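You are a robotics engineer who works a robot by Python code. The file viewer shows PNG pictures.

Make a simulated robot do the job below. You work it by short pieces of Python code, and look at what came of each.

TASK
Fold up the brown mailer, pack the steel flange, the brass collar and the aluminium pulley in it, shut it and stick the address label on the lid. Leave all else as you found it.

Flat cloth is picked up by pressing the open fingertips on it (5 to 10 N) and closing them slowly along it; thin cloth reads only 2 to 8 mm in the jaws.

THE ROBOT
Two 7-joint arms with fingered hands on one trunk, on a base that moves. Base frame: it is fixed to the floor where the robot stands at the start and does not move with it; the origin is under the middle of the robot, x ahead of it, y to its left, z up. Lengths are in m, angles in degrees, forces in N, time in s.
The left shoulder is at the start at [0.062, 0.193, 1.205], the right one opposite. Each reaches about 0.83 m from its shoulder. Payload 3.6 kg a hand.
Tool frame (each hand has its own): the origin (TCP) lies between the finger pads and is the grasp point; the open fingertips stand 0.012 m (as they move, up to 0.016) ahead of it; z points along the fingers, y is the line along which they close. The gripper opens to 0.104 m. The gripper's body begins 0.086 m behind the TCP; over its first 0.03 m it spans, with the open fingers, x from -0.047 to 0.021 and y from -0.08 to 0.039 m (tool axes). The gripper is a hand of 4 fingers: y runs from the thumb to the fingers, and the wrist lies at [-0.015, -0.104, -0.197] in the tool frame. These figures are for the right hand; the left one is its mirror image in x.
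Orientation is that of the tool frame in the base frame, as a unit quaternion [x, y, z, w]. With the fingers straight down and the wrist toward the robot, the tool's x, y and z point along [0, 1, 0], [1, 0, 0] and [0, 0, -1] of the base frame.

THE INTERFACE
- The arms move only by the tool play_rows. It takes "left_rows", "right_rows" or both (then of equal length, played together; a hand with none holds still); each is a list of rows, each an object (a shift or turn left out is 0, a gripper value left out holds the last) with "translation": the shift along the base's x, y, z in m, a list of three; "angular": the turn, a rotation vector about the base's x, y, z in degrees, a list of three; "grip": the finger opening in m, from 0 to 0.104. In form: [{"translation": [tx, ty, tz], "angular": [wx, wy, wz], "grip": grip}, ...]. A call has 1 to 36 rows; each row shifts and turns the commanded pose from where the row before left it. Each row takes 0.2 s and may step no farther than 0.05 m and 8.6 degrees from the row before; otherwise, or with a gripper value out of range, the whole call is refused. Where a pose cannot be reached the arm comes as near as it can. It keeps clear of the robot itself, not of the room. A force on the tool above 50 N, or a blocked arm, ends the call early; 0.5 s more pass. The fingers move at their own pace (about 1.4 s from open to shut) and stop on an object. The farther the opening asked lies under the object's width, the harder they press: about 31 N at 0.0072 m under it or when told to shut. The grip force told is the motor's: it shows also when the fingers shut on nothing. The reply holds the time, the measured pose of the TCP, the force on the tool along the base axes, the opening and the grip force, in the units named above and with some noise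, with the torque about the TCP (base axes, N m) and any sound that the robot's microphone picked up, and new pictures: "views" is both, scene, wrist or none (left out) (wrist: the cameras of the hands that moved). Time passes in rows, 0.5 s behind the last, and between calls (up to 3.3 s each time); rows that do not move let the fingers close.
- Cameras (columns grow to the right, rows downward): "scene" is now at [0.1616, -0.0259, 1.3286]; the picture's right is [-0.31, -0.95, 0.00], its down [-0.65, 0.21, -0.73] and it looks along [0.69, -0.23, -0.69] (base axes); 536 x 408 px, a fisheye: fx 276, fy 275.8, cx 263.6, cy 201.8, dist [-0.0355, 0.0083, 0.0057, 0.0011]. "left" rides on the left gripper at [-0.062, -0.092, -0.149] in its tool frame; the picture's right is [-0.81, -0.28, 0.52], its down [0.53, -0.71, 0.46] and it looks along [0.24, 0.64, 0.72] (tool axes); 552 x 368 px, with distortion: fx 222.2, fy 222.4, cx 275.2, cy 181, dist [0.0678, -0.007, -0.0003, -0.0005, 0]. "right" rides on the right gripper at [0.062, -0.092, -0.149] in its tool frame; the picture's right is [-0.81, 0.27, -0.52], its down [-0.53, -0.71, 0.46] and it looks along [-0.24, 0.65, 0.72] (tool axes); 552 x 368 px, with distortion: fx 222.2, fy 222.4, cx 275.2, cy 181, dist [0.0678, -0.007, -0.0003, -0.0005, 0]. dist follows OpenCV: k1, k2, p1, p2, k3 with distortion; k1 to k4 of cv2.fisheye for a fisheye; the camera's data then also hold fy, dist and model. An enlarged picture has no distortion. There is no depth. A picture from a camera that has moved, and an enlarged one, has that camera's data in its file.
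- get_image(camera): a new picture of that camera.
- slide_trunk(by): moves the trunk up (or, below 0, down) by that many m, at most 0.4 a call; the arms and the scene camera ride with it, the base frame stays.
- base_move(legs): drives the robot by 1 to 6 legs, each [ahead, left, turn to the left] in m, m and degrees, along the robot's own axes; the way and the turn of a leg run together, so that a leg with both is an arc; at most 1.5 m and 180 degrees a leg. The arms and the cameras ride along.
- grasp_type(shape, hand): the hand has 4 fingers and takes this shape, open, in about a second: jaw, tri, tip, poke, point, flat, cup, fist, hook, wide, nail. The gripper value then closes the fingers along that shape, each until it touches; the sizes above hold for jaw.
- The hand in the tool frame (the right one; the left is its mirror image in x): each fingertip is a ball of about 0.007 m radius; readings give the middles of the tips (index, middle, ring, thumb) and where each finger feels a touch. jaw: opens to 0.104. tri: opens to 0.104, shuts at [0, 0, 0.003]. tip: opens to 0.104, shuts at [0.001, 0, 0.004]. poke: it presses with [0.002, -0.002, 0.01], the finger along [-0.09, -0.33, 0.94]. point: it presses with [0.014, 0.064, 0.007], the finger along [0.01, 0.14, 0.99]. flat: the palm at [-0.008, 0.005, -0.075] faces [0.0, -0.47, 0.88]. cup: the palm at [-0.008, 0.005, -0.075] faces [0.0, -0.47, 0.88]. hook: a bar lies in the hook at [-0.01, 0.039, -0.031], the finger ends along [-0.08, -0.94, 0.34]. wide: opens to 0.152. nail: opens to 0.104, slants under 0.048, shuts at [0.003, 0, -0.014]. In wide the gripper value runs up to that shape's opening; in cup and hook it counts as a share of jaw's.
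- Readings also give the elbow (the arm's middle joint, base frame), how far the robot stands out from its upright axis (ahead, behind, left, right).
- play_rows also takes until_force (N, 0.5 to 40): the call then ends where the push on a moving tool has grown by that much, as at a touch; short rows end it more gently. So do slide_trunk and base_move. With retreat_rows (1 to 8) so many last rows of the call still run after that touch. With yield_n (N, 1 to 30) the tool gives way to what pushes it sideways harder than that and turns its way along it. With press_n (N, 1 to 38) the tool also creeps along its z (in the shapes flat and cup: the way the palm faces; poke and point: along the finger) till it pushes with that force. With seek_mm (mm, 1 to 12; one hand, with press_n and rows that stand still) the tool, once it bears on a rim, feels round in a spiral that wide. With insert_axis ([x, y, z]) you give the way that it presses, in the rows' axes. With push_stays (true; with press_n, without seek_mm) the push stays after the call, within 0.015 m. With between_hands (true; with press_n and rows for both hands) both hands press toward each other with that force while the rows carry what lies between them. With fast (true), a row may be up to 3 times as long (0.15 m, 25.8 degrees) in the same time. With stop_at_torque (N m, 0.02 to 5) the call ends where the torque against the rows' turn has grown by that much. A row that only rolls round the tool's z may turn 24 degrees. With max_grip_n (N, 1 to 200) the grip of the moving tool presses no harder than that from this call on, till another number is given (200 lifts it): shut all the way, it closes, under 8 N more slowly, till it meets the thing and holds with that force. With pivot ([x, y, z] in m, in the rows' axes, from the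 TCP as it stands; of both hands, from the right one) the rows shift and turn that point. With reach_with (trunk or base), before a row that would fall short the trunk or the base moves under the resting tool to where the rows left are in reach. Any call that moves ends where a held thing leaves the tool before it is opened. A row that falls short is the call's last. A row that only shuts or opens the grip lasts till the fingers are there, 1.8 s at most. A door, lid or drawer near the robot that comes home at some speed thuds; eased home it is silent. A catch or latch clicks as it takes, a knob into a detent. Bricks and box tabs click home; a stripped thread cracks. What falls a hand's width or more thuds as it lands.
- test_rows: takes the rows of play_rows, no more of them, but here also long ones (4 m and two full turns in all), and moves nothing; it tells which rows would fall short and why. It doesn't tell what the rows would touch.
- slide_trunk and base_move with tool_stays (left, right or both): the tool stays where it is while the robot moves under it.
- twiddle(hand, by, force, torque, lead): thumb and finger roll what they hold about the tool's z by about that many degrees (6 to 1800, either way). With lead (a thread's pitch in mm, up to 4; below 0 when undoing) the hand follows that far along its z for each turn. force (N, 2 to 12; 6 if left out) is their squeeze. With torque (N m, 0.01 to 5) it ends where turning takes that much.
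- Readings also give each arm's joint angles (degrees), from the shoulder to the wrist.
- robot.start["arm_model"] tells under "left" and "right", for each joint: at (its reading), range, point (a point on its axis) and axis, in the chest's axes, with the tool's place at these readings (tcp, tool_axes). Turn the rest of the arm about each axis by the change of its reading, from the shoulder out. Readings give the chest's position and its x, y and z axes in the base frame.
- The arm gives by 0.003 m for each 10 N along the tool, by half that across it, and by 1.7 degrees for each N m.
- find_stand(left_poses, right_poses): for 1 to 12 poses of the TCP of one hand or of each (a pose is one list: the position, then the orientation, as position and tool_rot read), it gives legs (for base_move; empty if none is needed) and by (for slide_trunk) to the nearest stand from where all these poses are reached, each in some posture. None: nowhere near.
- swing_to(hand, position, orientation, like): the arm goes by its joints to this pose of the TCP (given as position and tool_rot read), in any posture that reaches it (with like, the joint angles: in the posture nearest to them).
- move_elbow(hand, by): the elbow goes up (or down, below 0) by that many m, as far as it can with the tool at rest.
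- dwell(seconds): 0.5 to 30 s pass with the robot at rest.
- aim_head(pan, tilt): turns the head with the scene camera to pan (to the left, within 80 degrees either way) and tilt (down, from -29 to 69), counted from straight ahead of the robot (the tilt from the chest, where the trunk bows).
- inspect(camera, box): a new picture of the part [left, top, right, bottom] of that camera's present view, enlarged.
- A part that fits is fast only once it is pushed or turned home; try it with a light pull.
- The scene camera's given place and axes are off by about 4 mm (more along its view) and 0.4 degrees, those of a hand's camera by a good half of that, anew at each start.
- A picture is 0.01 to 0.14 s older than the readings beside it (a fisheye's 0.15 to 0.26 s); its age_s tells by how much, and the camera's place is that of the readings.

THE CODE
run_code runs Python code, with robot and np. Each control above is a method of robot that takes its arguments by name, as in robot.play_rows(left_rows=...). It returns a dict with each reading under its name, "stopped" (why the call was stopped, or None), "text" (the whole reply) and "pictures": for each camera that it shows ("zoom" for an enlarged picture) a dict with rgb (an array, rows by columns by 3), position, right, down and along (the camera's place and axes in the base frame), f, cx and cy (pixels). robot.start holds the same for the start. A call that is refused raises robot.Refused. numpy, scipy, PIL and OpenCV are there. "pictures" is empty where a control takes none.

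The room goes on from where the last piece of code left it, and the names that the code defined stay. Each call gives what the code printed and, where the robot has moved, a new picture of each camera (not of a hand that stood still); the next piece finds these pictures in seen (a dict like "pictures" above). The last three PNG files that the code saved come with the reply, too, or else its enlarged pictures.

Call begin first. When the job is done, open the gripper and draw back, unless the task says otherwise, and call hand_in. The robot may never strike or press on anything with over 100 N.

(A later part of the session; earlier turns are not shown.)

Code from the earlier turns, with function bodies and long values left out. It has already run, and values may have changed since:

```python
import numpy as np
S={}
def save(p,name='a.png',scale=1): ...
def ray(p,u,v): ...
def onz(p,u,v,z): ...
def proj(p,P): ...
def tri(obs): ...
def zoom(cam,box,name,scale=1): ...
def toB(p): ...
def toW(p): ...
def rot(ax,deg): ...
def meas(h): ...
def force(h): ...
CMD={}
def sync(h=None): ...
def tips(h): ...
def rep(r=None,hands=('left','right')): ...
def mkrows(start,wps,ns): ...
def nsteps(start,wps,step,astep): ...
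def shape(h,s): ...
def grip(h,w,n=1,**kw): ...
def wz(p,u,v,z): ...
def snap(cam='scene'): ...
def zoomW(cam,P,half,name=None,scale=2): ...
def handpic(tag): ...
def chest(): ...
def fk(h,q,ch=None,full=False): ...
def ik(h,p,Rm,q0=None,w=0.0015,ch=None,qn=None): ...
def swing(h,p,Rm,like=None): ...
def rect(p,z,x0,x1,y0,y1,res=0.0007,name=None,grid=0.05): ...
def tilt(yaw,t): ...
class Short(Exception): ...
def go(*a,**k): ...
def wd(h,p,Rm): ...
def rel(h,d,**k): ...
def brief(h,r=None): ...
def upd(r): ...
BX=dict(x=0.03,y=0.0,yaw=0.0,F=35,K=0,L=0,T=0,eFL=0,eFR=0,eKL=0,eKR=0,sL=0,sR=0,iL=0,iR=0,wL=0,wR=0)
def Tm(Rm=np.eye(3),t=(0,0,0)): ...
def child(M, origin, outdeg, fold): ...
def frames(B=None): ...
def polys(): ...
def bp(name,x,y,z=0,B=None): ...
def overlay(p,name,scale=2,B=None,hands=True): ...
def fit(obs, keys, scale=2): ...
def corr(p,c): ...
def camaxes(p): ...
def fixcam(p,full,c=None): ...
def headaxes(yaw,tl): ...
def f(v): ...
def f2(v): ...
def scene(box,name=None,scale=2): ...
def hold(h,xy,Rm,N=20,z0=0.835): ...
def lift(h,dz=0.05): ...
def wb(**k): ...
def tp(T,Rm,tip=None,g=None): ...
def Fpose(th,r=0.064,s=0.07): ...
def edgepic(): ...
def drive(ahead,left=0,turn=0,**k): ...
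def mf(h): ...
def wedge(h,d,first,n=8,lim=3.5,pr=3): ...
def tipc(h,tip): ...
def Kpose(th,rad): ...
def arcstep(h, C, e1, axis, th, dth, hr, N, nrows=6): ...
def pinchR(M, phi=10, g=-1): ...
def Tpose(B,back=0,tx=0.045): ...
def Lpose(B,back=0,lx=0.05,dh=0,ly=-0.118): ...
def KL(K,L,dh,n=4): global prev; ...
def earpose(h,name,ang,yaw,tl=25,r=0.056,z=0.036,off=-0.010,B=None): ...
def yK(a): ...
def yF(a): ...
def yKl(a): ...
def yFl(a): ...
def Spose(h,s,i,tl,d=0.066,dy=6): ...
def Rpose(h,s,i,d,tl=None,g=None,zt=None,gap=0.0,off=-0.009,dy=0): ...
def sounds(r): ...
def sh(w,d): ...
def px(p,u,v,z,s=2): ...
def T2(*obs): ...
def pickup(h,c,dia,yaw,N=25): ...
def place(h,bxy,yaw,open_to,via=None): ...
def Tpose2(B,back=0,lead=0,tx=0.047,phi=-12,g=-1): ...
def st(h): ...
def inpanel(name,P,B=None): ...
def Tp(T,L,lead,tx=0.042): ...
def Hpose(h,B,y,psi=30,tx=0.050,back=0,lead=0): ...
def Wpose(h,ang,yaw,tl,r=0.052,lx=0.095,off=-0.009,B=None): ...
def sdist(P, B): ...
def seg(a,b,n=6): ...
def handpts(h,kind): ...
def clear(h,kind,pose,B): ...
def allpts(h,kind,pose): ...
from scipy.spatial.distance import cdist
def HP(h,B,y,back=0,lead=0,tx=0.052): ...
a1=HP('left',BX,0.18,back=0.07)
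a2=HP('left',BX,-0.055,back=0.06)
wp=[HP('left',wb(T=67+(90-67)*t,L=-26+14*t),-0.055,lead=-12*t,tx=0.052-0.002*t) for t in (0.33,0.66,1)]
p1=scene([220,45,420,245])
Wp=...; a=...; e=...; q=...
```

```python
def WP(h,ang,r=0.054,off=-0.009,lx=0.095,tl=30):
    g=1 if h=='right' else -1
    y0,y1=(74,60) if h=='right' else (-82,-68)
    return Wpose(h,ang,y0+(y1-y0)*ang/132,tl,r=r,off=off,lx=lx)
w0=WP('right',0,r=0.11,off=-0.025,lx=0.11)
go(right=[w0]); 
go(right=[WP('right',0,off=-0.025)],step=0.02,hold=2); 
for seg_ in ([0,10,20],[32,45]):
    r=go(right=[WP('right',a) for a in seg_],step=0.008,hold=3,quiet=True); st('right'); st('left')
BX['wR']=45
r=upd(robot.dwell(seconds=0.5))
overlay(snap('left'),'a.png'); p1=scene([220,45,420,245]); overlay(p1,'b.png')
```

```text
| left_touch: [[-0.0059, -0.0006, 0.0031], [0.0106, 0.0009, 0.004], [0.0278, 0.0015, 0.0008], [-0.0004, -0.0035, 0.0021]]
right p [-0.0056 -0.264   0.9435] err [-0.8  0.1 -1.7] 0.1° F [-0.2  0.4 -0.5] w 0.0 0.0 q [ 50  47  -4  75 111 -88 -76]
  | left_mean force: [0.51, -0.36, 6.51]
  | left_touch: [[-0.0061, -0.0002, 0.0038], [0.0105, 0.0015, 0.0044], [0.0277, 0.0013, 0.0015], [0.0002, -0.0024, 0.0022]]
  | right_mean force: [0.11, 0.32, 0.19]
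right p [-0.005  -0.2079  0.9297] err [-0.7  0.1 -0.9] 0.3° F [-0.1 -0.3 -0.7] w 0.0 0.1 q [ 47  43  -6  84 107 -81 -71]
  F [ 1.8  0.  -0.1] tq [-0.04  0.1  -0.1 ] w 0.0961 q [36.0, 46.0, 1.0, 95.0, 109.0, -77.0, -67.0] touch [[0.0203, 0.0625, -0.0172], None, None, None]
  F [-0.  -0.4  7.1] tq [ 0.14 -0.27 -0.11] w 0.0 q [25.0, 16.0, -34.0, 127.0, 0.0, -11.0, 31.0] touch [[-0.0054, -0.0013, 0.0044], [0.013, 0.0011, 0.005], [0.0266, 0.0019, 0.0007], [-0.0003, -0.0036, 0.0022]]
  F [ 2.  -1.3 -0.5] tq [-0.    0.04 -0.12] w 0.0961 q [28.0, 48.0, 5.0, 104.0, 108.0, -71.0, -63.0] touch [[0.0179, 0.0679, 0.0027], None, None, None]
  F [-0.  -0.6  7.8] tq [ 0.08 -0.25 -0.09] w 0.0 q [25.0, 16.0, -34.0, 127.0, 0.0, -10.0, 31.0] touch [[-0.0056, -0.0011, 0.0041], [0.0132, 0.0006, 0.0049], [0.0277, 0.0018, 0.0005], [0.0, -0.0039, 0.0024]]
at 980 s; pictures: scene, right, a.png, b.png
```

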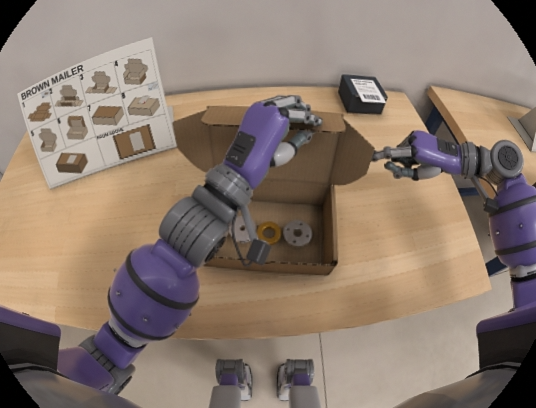

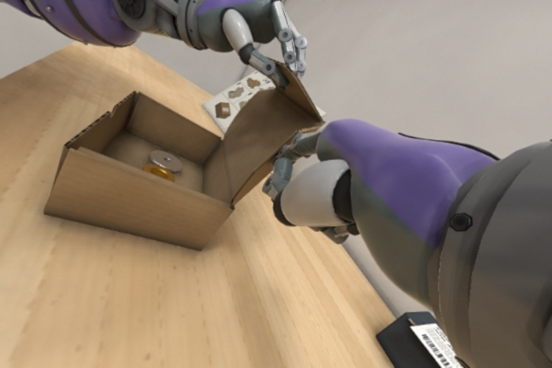

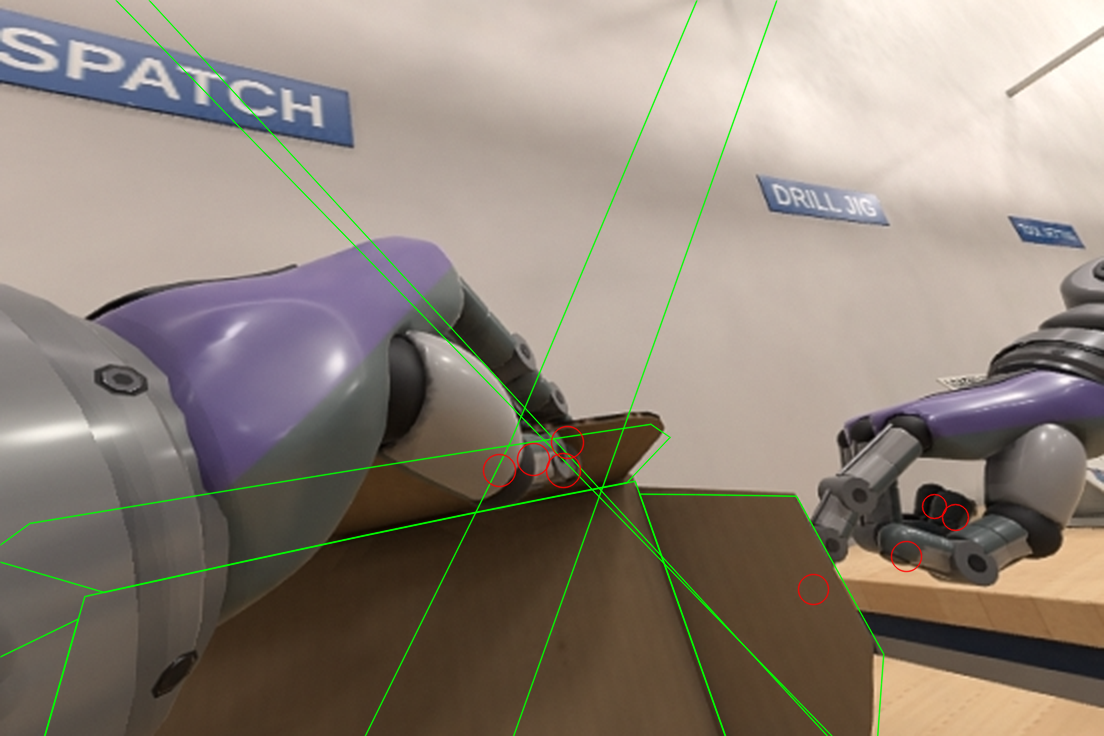

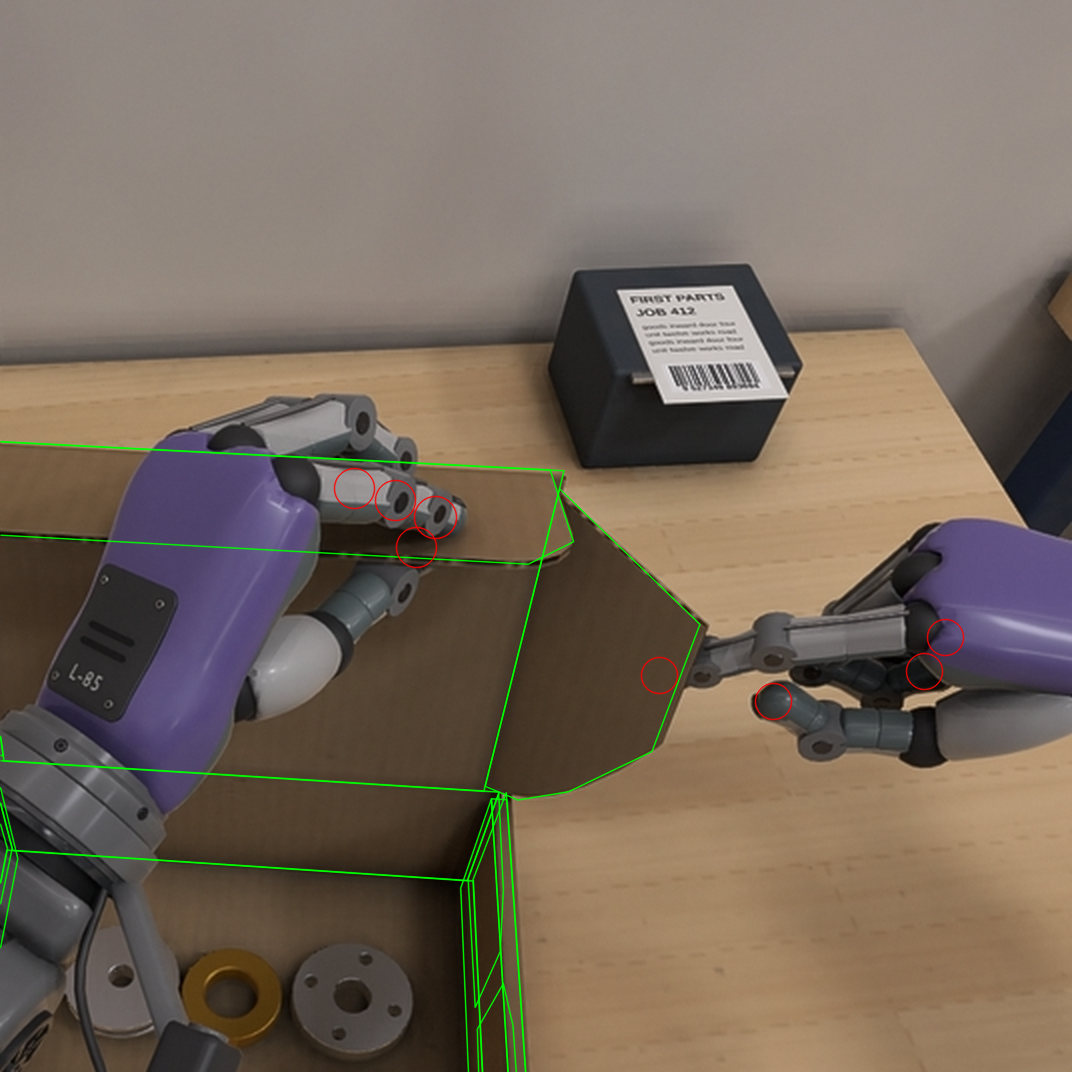

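```python
for seg_ in ([57,70,82,95],[105,115,125]):
    r=go(right=[WP('right',a) for a in seg_],step=0.008,hold=3,quiet=True); st('right'); st('left'); sounds(r)
BX['wR']=125
r=upd(robot.dwell(seconds=0.5))
p1=scene([240,90,380,230]); overlay(p1,'a.png')
r=go(right=[WP('right',a) for a in (110,95,80,65)],step=0.01,hold=3,quiet=True); st('right')
BX['wR']=85
r=upd(robot.dwell(seconds=0.5))
p2=scene([240,90,380,230]); overlay(p2,'b.png'); pw=snap('right'); overlay(pw,'c.png')
```

```text
F [ 0.8 -1.6  0.7] tq [ 0.01  0.02 -0.06] w 0.0961 q [19.0, 47.0, 7.0, 119.0, 100.0, -61.0, -51.0] touch [[0.018, 0.0676, 0.0052], None, None, None]
  F [0.8 0.  7.2] tq [ 0.1  -0.23 -0.08] w 0.0 q [25.0, 16.0, -34.0, 127.0, 0.0, -10.0, 31.0] touch [[-0.0058, -0.0008, 0.0044], [0.0129, 0.0011, 0.0054], [0.0291, 0.0017, 0.0011], [0.0005, -0.0029, 0.0026]]
  F [-1.  -2.1 -0.2] tq [0.06 0.01 0.01] w 0.0 q [20.0, 45.0, 2.0, 123.0, 92.0, -56.0, -44.0] touch [[0.0103, 0.0696, 0.0044], None, None, None]
  F [ 1.4 -1.   7.5] tq [ 0.09 -0.27 -0.15] w 0.0 q [25.0, 16.0, -34.0, 127.0, 0.0, -10.0, 31.0] touch [[-0.0051, -0.0009, 0.0037], [0.0125, 0.0006, 0.0042], [0.029, 0.0028, 0.0001], [0.0006, -0.0043, 0.0017]]
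  F [0.1 0.3 0.1] tq [-0.03  0.01 -0.02] w 0.096 q [23.0, 48.0, 7.0, 111.0, 106.0, -67.0, -59.0] touch None
at 988 s; pictures: scene, right, a.png, b.png, c.png
```

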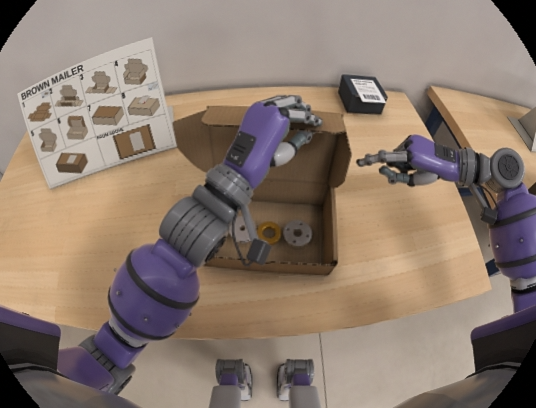

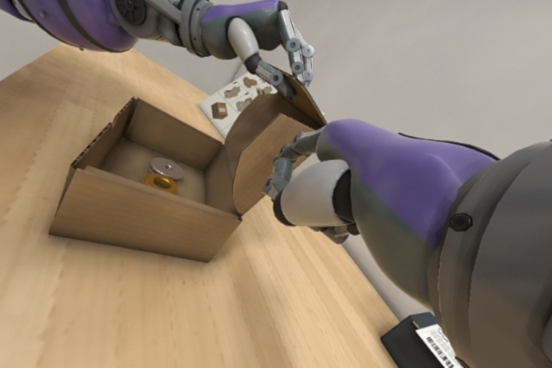

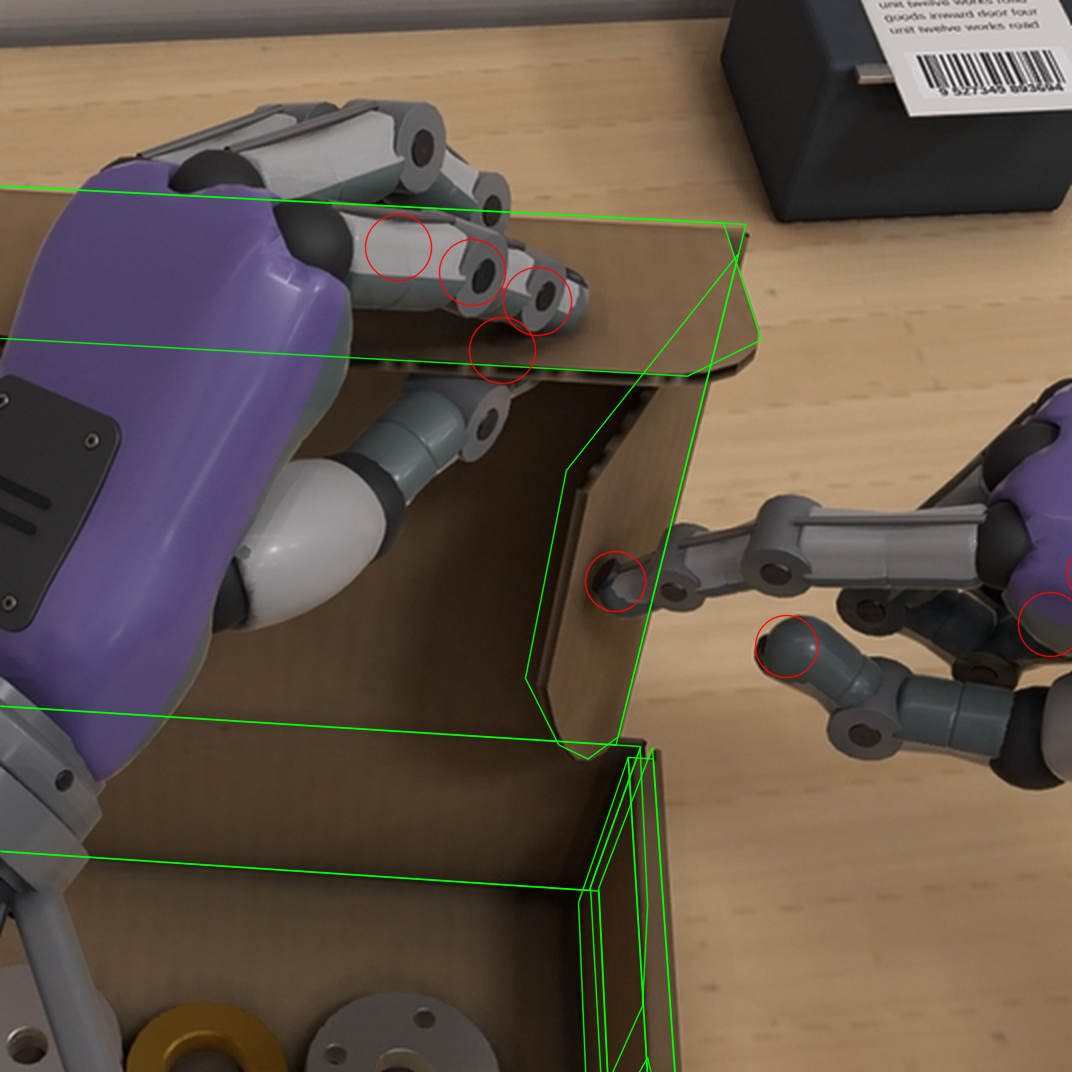

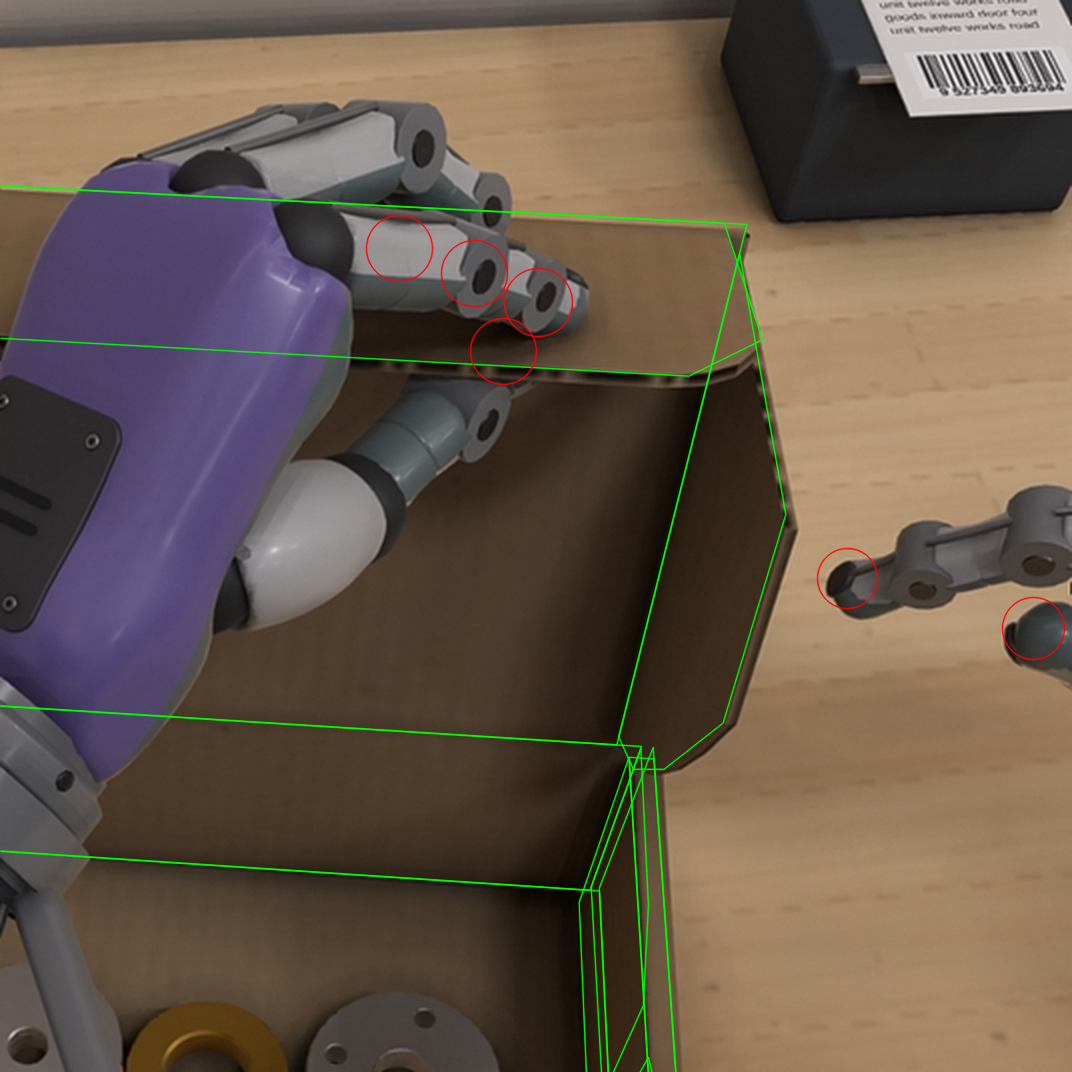

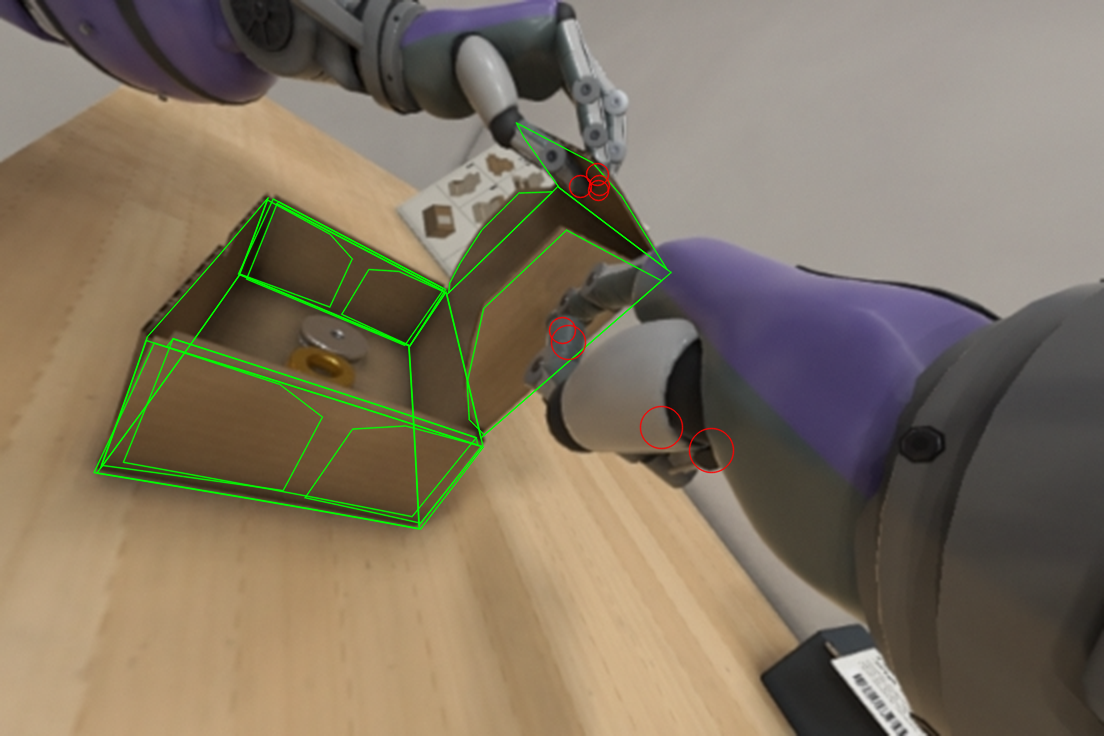

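```python
r=go(right=[WP('right',a) for a in (80,95,110,122,130,136)],step=0.008,hold=3,quiet=True); st('right'); st('left'); sounds(r)
r=go(right=[WP('right',a) for a in (122,110,95,80,65)],step=0.01,hold=3,quiet=True); st('right')
BX['wR']=90
r=upd(robot.dwell(seconds=0.5))
p2=scene([280,100,370,200],'a.png'); overlay(p2,'b.png')
```

```text
F [-1.1 -2.3 -0.1] tq [ 0.04 -0.01  0.05] w 0.096 q [21.0, 45.0, 0.0, 124.0, 89.0, -55.0, -41.0] touch [[0.0108, 0.0672, 0.0046], None, None, None]
  F [ 1.6 -0.8  7.1] tq [ 0.1  -0.29 -0.1 ] w 0.0 q [25.0, 16.0, -34.0, 127.0, 0.0, -10.0, 31.0] touch [[-0.0049, -0.0004, 0.0038], [0.013, 0.0008, 0.0043], [0.0285, 0.0019, -0.0003], [0.0006, -0.0037, 0.0015]]
  F [0.2 0.  0.1] tq [ 0.   -0.03 -0.05] w 0.0 q [23.0, 48.0, 7.0, 111.0, 106.0, -67.0, -59.0] touch None
at 994 s; pictures: scene, right, a.png, b.png
```

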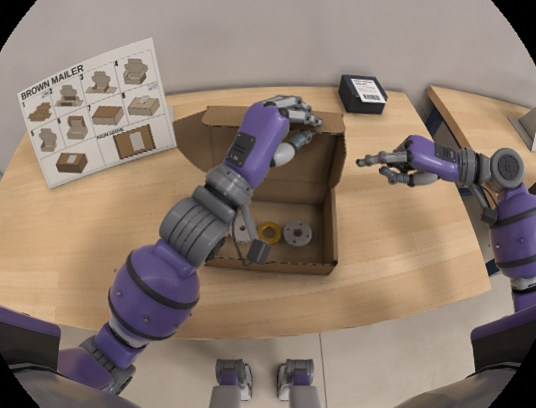

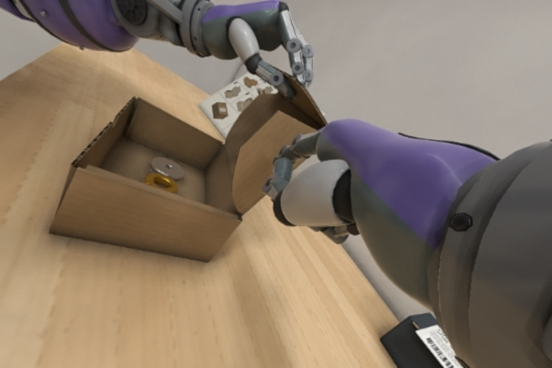

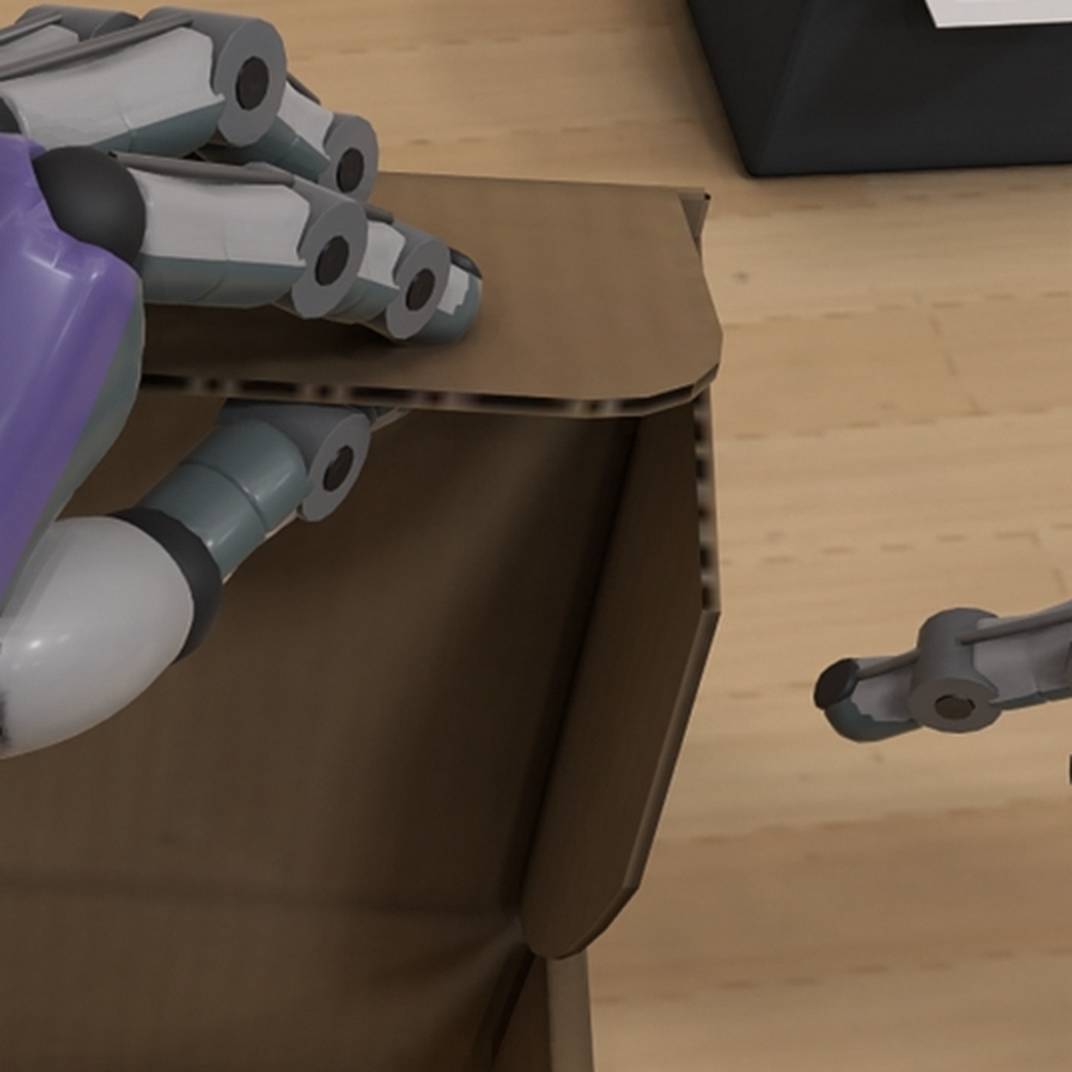

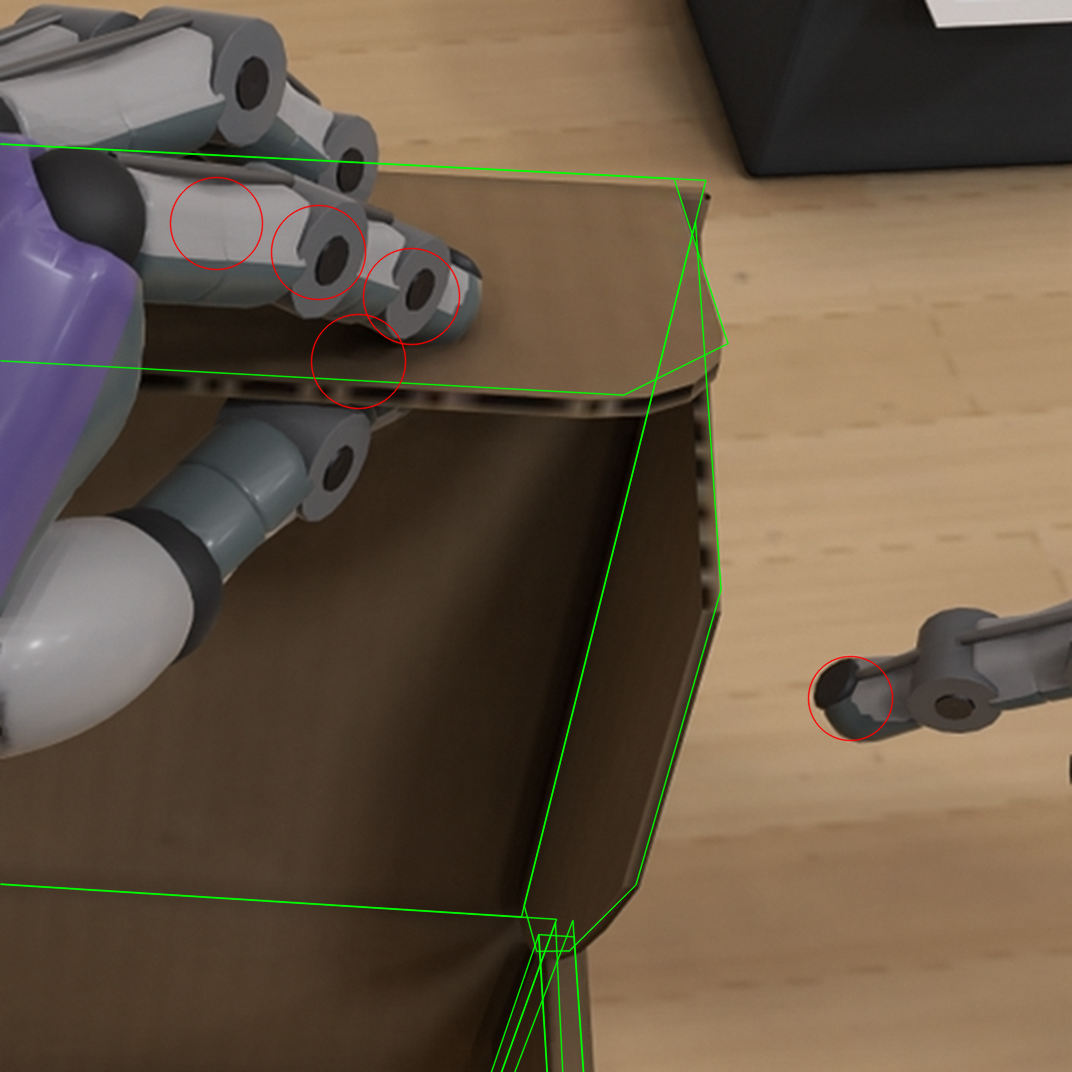

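```python
BX['wR']=92
go(right=[(CMD['right'][0]+np.array([0,-0.06,0.02]),CMD['right'][1])],quiet=True)
wp=[HP('left',wb(T=67+(90-67)*t,L=-25+13*t),-0.055,lead=-12*t,tx=0.052-0.002*t) for t in (0.66,0.33,0)]
r=go(left=wp,astep=4,hold=3,quiet=True); st('left')
BX.update(T=67,L=-25)
grip('left',0.05)
go(left=[HP('left',BX,-0.055,back=0.06),HP('left',BX,0.19,back=0.07)],quiet=True)
go(left=[(CMD['left'][0]+np.array([-0.02,0.05,-0.02]),CMD['left'][1])],hold=1)
shape('left','point'); shape('right','jaw'); grip('right',0.05)
p1=scene([165,45,385,210],'a.png'); overlay(p1,'b.png')
for y,b in ((-0.19,0.07),(-0.05,0.065),(0.055,0.06),(0.055,0)):
    w=HP('right',BX,y,back=b); print(w[0].round(3),round(wd('right',*w),3),ik('right',*w,[34,20,-18,128,40,-56,14])[0].round(0))
```

```text
F [-0.2 -0.1  0.5] tq [-0.01  0.02 -0.04] w 0.0 q [42.0, 12.0, -32.0, 128.0, 13.0, -47.0, 41.0] touch [[-0.0044, -0.0009, 0.0043], [0.01, -0.0009, 0.0042], [0.0269, -0.0004, -0.0017], [-0.0008, -0.004, 0.0034]]
left p [-0.0383  0.3058  1.0782] err [-0.6  0.2 -0.3] 0.4° F [-0.1  0.3  0.1] w 0.0492 0.1 q [  7  52  27 119 112 -36 -18]
left point [[-0.0145, 0.064, 0.0], [0.0092, -0.0068, -0.0558], [0.0248, -0.0094, -0.0588], [-0.0191, 0.0336, -0.0268]] None
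right jaw [[0.0066, 0.0592, 0.0029], [-0.011, 0.0511, 0.0044], [-0.0269, 0.0489, 0.0021], [0.0016, -0.0551, 0.0032]] None
[-0.052 -0.217  1.099] 0.289 [ 21.  25.  34. 134.  77. -60.   5.]
[-0.039 -0.074  1.096] 0.238 [ 27.  19.   5. 141.  45. -55.  22.]
[-0.029  0.034  1.093] 0.253 [ 31.   1. -16. 141.  14. -61.  25.]
[0.003 0.072 1.059] 0.305 [ 30.  -5. -20. 131.  10. -52.  21.]
at 1006 s; pictures: scene, right, left, a.png, b.png
```

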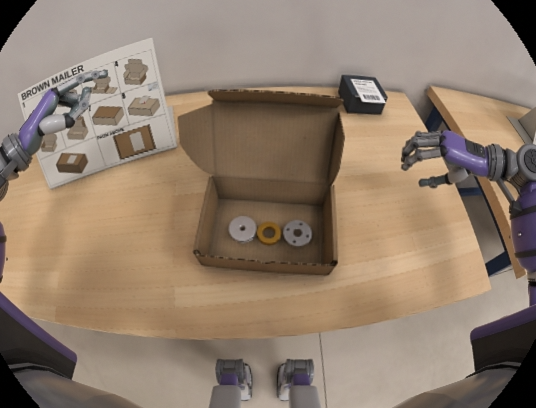

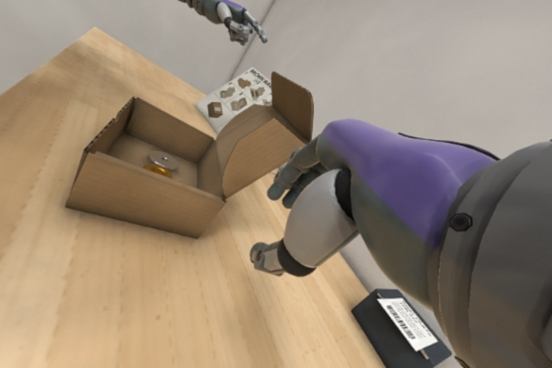

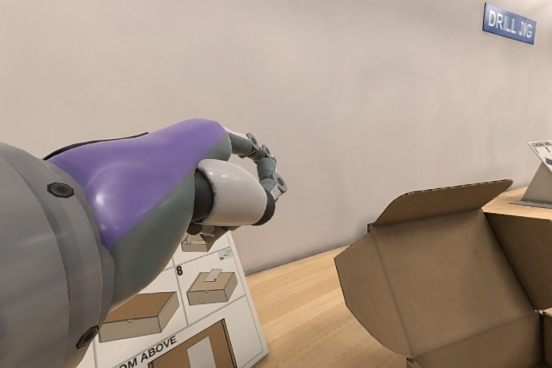

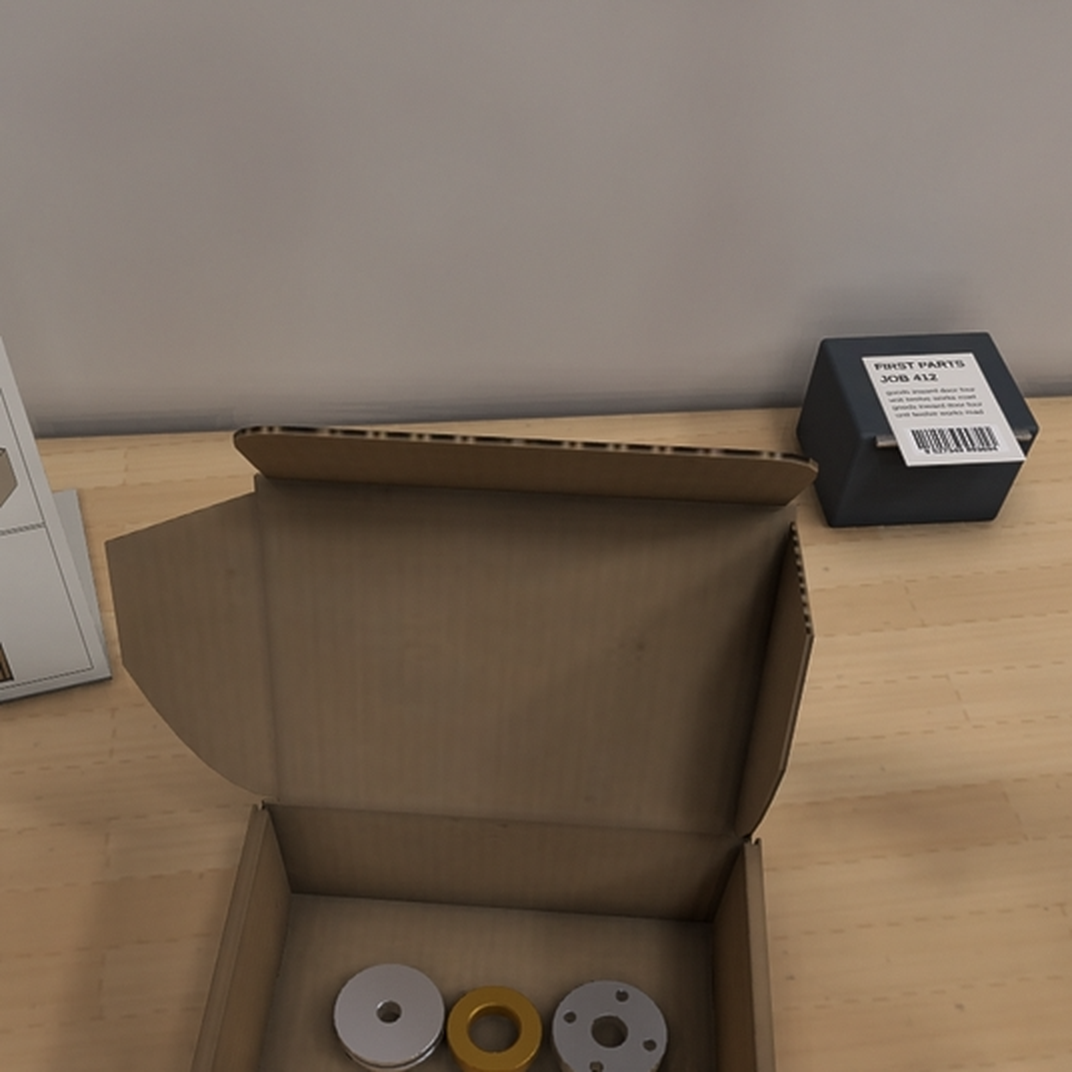

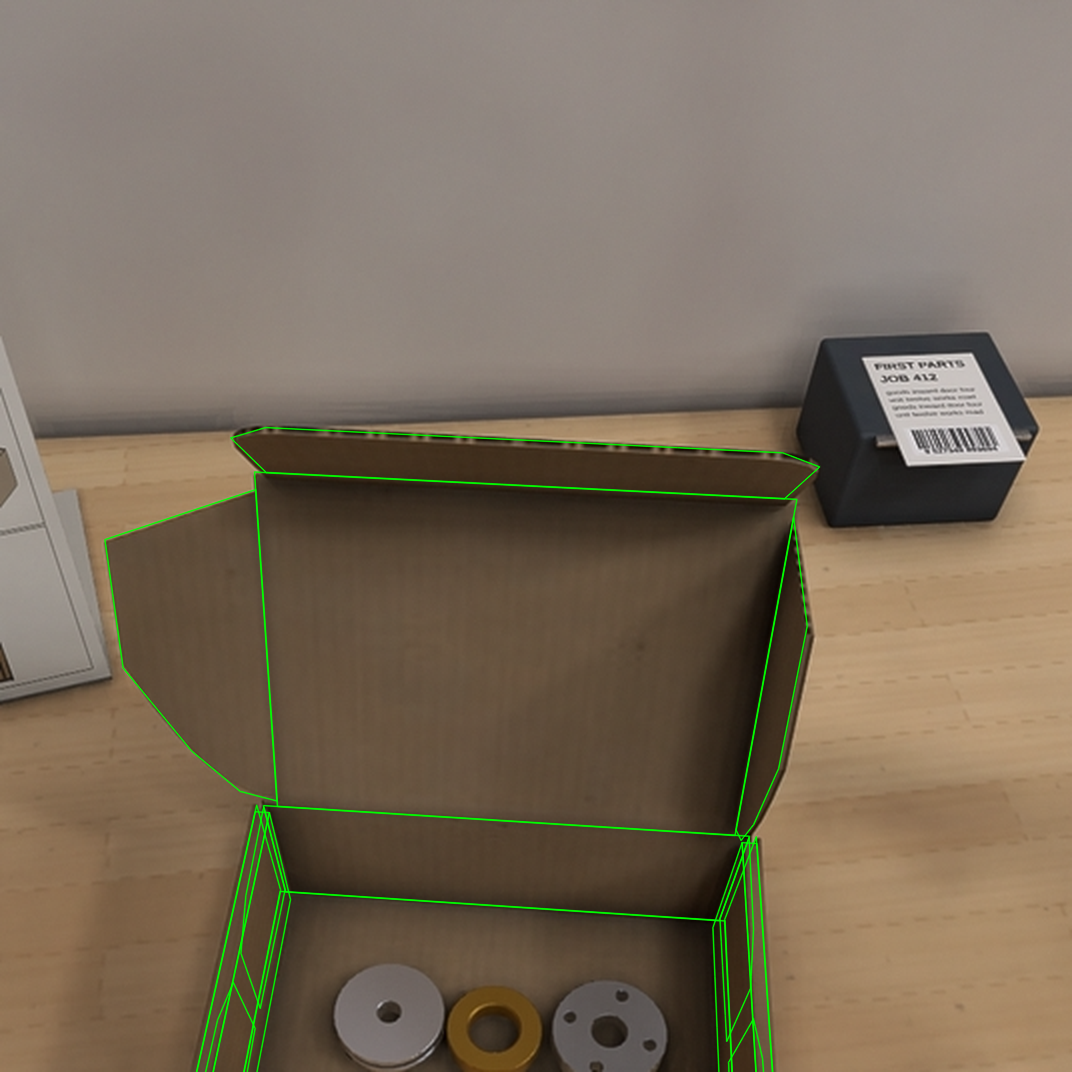

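```python
BX.update(yaw=-4.4)
path=[Hpose('right',BX,-0.24,58,tx=0.052,back=0.10),Hpose('right',BX,-0.05,58,tx=0.062,back=0.075),Hpose('right',BX,0.055,47,tx=0.052,back=0.055)]
for w in path: print(w[0].round(3),round(wd('right',*w),3),clear('right','jaw',w,BX))
mid=(CMD['right'][0]+np.array([-0.02,-0.03,0.09]),CMD['right'][1]); print(wd('right',*mid))
go(right=[mid,path[0]])
go(right=path[1:],hold=2)
r=upd(robot.dwell(seconds=0.5))
overlay(snap('right'),'a.png')
```

```text
[-0.061 -0.305  1.099] 0.396 {'fing': ('T', 231), 'thumb': ('T', 233), 'palm': ('T', 318), 'cam': ('wR', 362)}
[-0.042 -0.094  1.097] 0.285 {'fing': ('T', 42), 'thumb': ('T', 49), 'palm': ('T', 133), 'cam': ('wR', 210)}
[-0.024  0.033  1.088] 0.266 {'fing': ('T', 12), 'thumb': ('T', 28), 'palm': ('T', 64), 'cam': ('T', 188)}
0.4038483403645254
right p [-0.0616 -0.305   1.0999] err [-1.1 -0.3  0.6] 0.4° F [0.5 0.4 0.1] w 0.0493 0.2 q [ 10  44  38 109 126 -53 -22]
  | left_mean force: [0.07, 0.22, -0.07]
  | right_mean force: [0.3, 0.47, -0.06]
right p [-0.0261  0.0329  1.0874] err [-1.6 -0.2 -0.1] 0.3° F [-0.1 -0.2 -0.2] w 0.0491 0.1 q [ 33  13 -19 139  17 -52  38]
at 1013 s; pictures: scene, right, a.png
```

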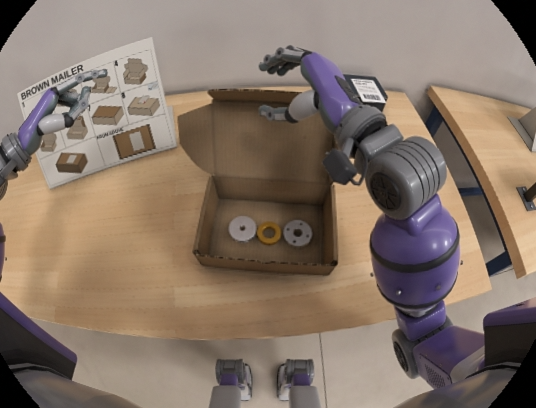

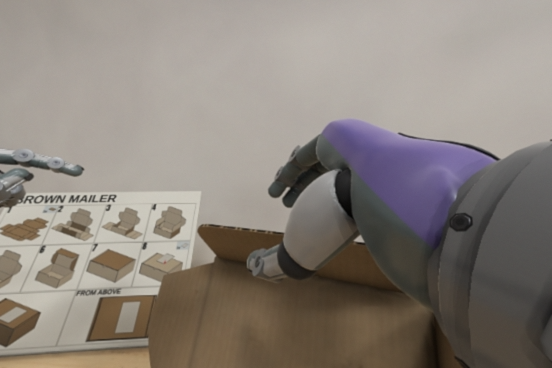

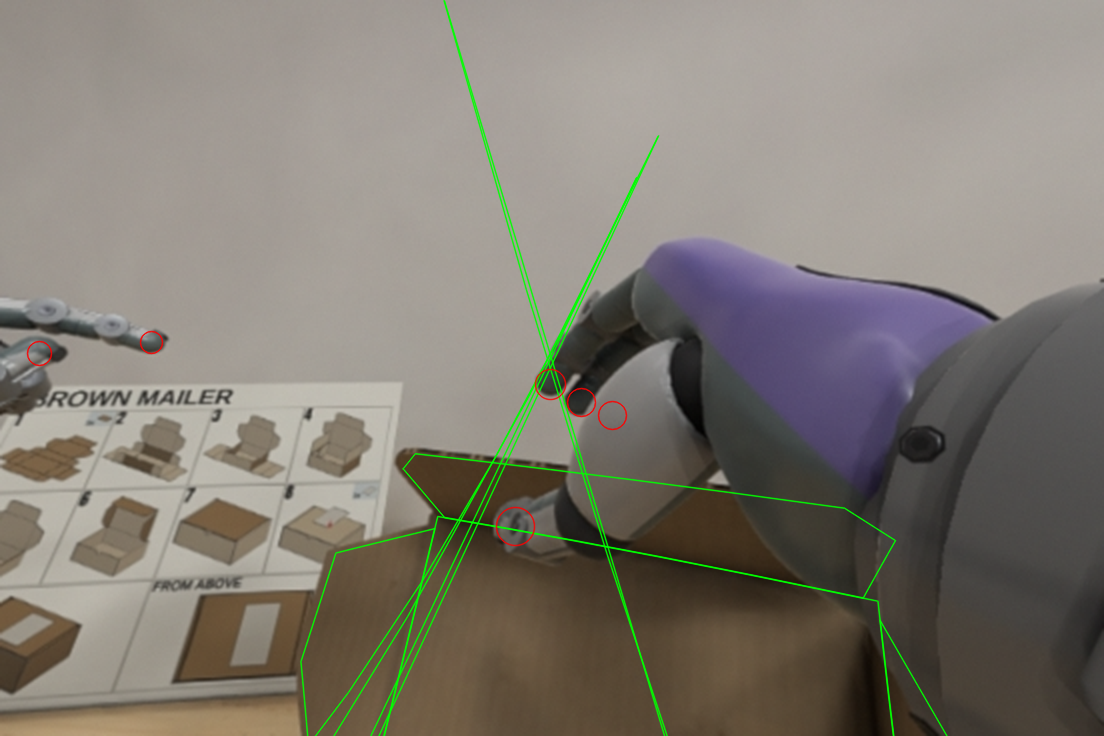

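```python
go(right=[HP('right',BX,0.055)],step=0.015,hold=1,quiet=True)
r=grip('right',0.0,max_grip_n=31); r=rel('right',[0,0,0],hold=3,quiet=True); st('right')
wp=[HP('right',wb(T=67+(90-67)*t,L=-25+13*t),0.055,lead=-12*t,tx=0.052-0.002*t) for t in (0.33,0.66,1)]
print([round(wd('right',*w),3) for w in wp])
r=go(right=wp,astep=4,hold=3,quiet=True); st('right')
BX.update(T=88,L=-11.5)
r=upd(robot.dwell(seconds=0.5))
p0=snap('scene'); print('card bottom',px(p0,96,374,0.802),px(p0,354,294,0.802))
overlay(snap('right'),'a.png'); p1=scene([130,60,310,240]); overlay(p1,'b.png')
q=[40,40,0,100,90,-50,-30]
for ang,rr,off in ((0,0.11,-0.025),(0,0.054,-0.009),(45,0.054,-0.009),(90,0.054,-0.009),(136,0.054,-0.009)):
    Wp=WP('left',ang,r=rr,off=off); q,e,a=ik('left',*Wp,q); A=allpts('left','point',Wp)
    print('  ',ang,q.round(0),round(e,4),round(wd('left',*Wp),3),clear('left','point',Wp,wb(wL=ang)),int(1000*cdist(A,allpts('right','jaw',CMD['right'])).min()),A[A[:,0].argmax()].round(3))
```

```text
F [ 0.5 -0.6  1.4] tq [-0.04 -0.09  0.02] w 0.0 q [38.0, 12.0, -30.0, 131.0, 1.0, -50.0, 47.0] touch [[0.0071, 0.0031, 0.0032], [-0.009, 0.0015, 0.0023], [-0.0276, 0.0015, 0.0], [0.0008, 0.0004, 0.0031]]
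[np.float64(0.298), np.float64(0.301), np.float64(0.312)]
  F [1.4 1.1 7. ] tq [-0.18 -0.24  0.05] w 0.0 q [19.0, 11.0, -30.0, 129.0, -19.0, -12.0, 41.0] touch [[0.0065, 0.0018, 0.0038], [-0.0125, 0.003, 0.0036], [-0.0279, 0.0038, 0.0005], [0.0003, -0.0015, 0.0016]]
card bottom [0.0186 0.6735 0.802 ] [0.1373 0.2615 0.802 ]
   0 [ 64.  37.  -8.  59. 102. -98. -84.] 0.0 0.552 {'shaft': ('wL', 57), 'curl': ('wL', 107), 'thumb': ('wL', 125), 'palm': ('wL', 126), 'cam': ('wL', 251)} 205 [0.068 0.326 1.032]
   0 [ 56.  35.  -7.  76. 101. -91. -74.] 0.0 0.51 {'shaft': ('wL', 2), 'curl': ('wL', 48), 'thumb': ('wL', 68), 'palm': ('wL', 76), 'cam': ('wL', 205)} 148 [0.048 0.272 1.036]
   45 [ 42.  38.   0.  94. 102. -85. -65.] 0.0 0.452 {'shaft': ('wL', 12), 'curl': ('wL', 60), 'thumb': ('wL', 77), 'palm': ('wL', 83), 'cam': ('wL', 210)} 127 [0.001 0.242 0.99 ]
   90 [ 33.  37.   3. 109.  97. -78. -56.] 0.0 0.397 {'shaft': ('wL', 21), 'curl': ('wL', 70), 'thumb': ('wL', 88), 'palm': ('wL', 94), 'cam': ('wL', 221)} 92 [-0.029  0.211  0.995]
   136 [ 32.  33.  -0. 116.  87. -72. -47.] 0.0 0.369 {'shaft': ('wL', 23), 'curl': ('T', 41), 'thumb': ('wL', 80), 'palm': ('T', 61), 'cam': ('sL', 194)} 56 [-0.029  0.171  0.993]
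at 1021 s; pictures: scene, right, a.png, b.png
```

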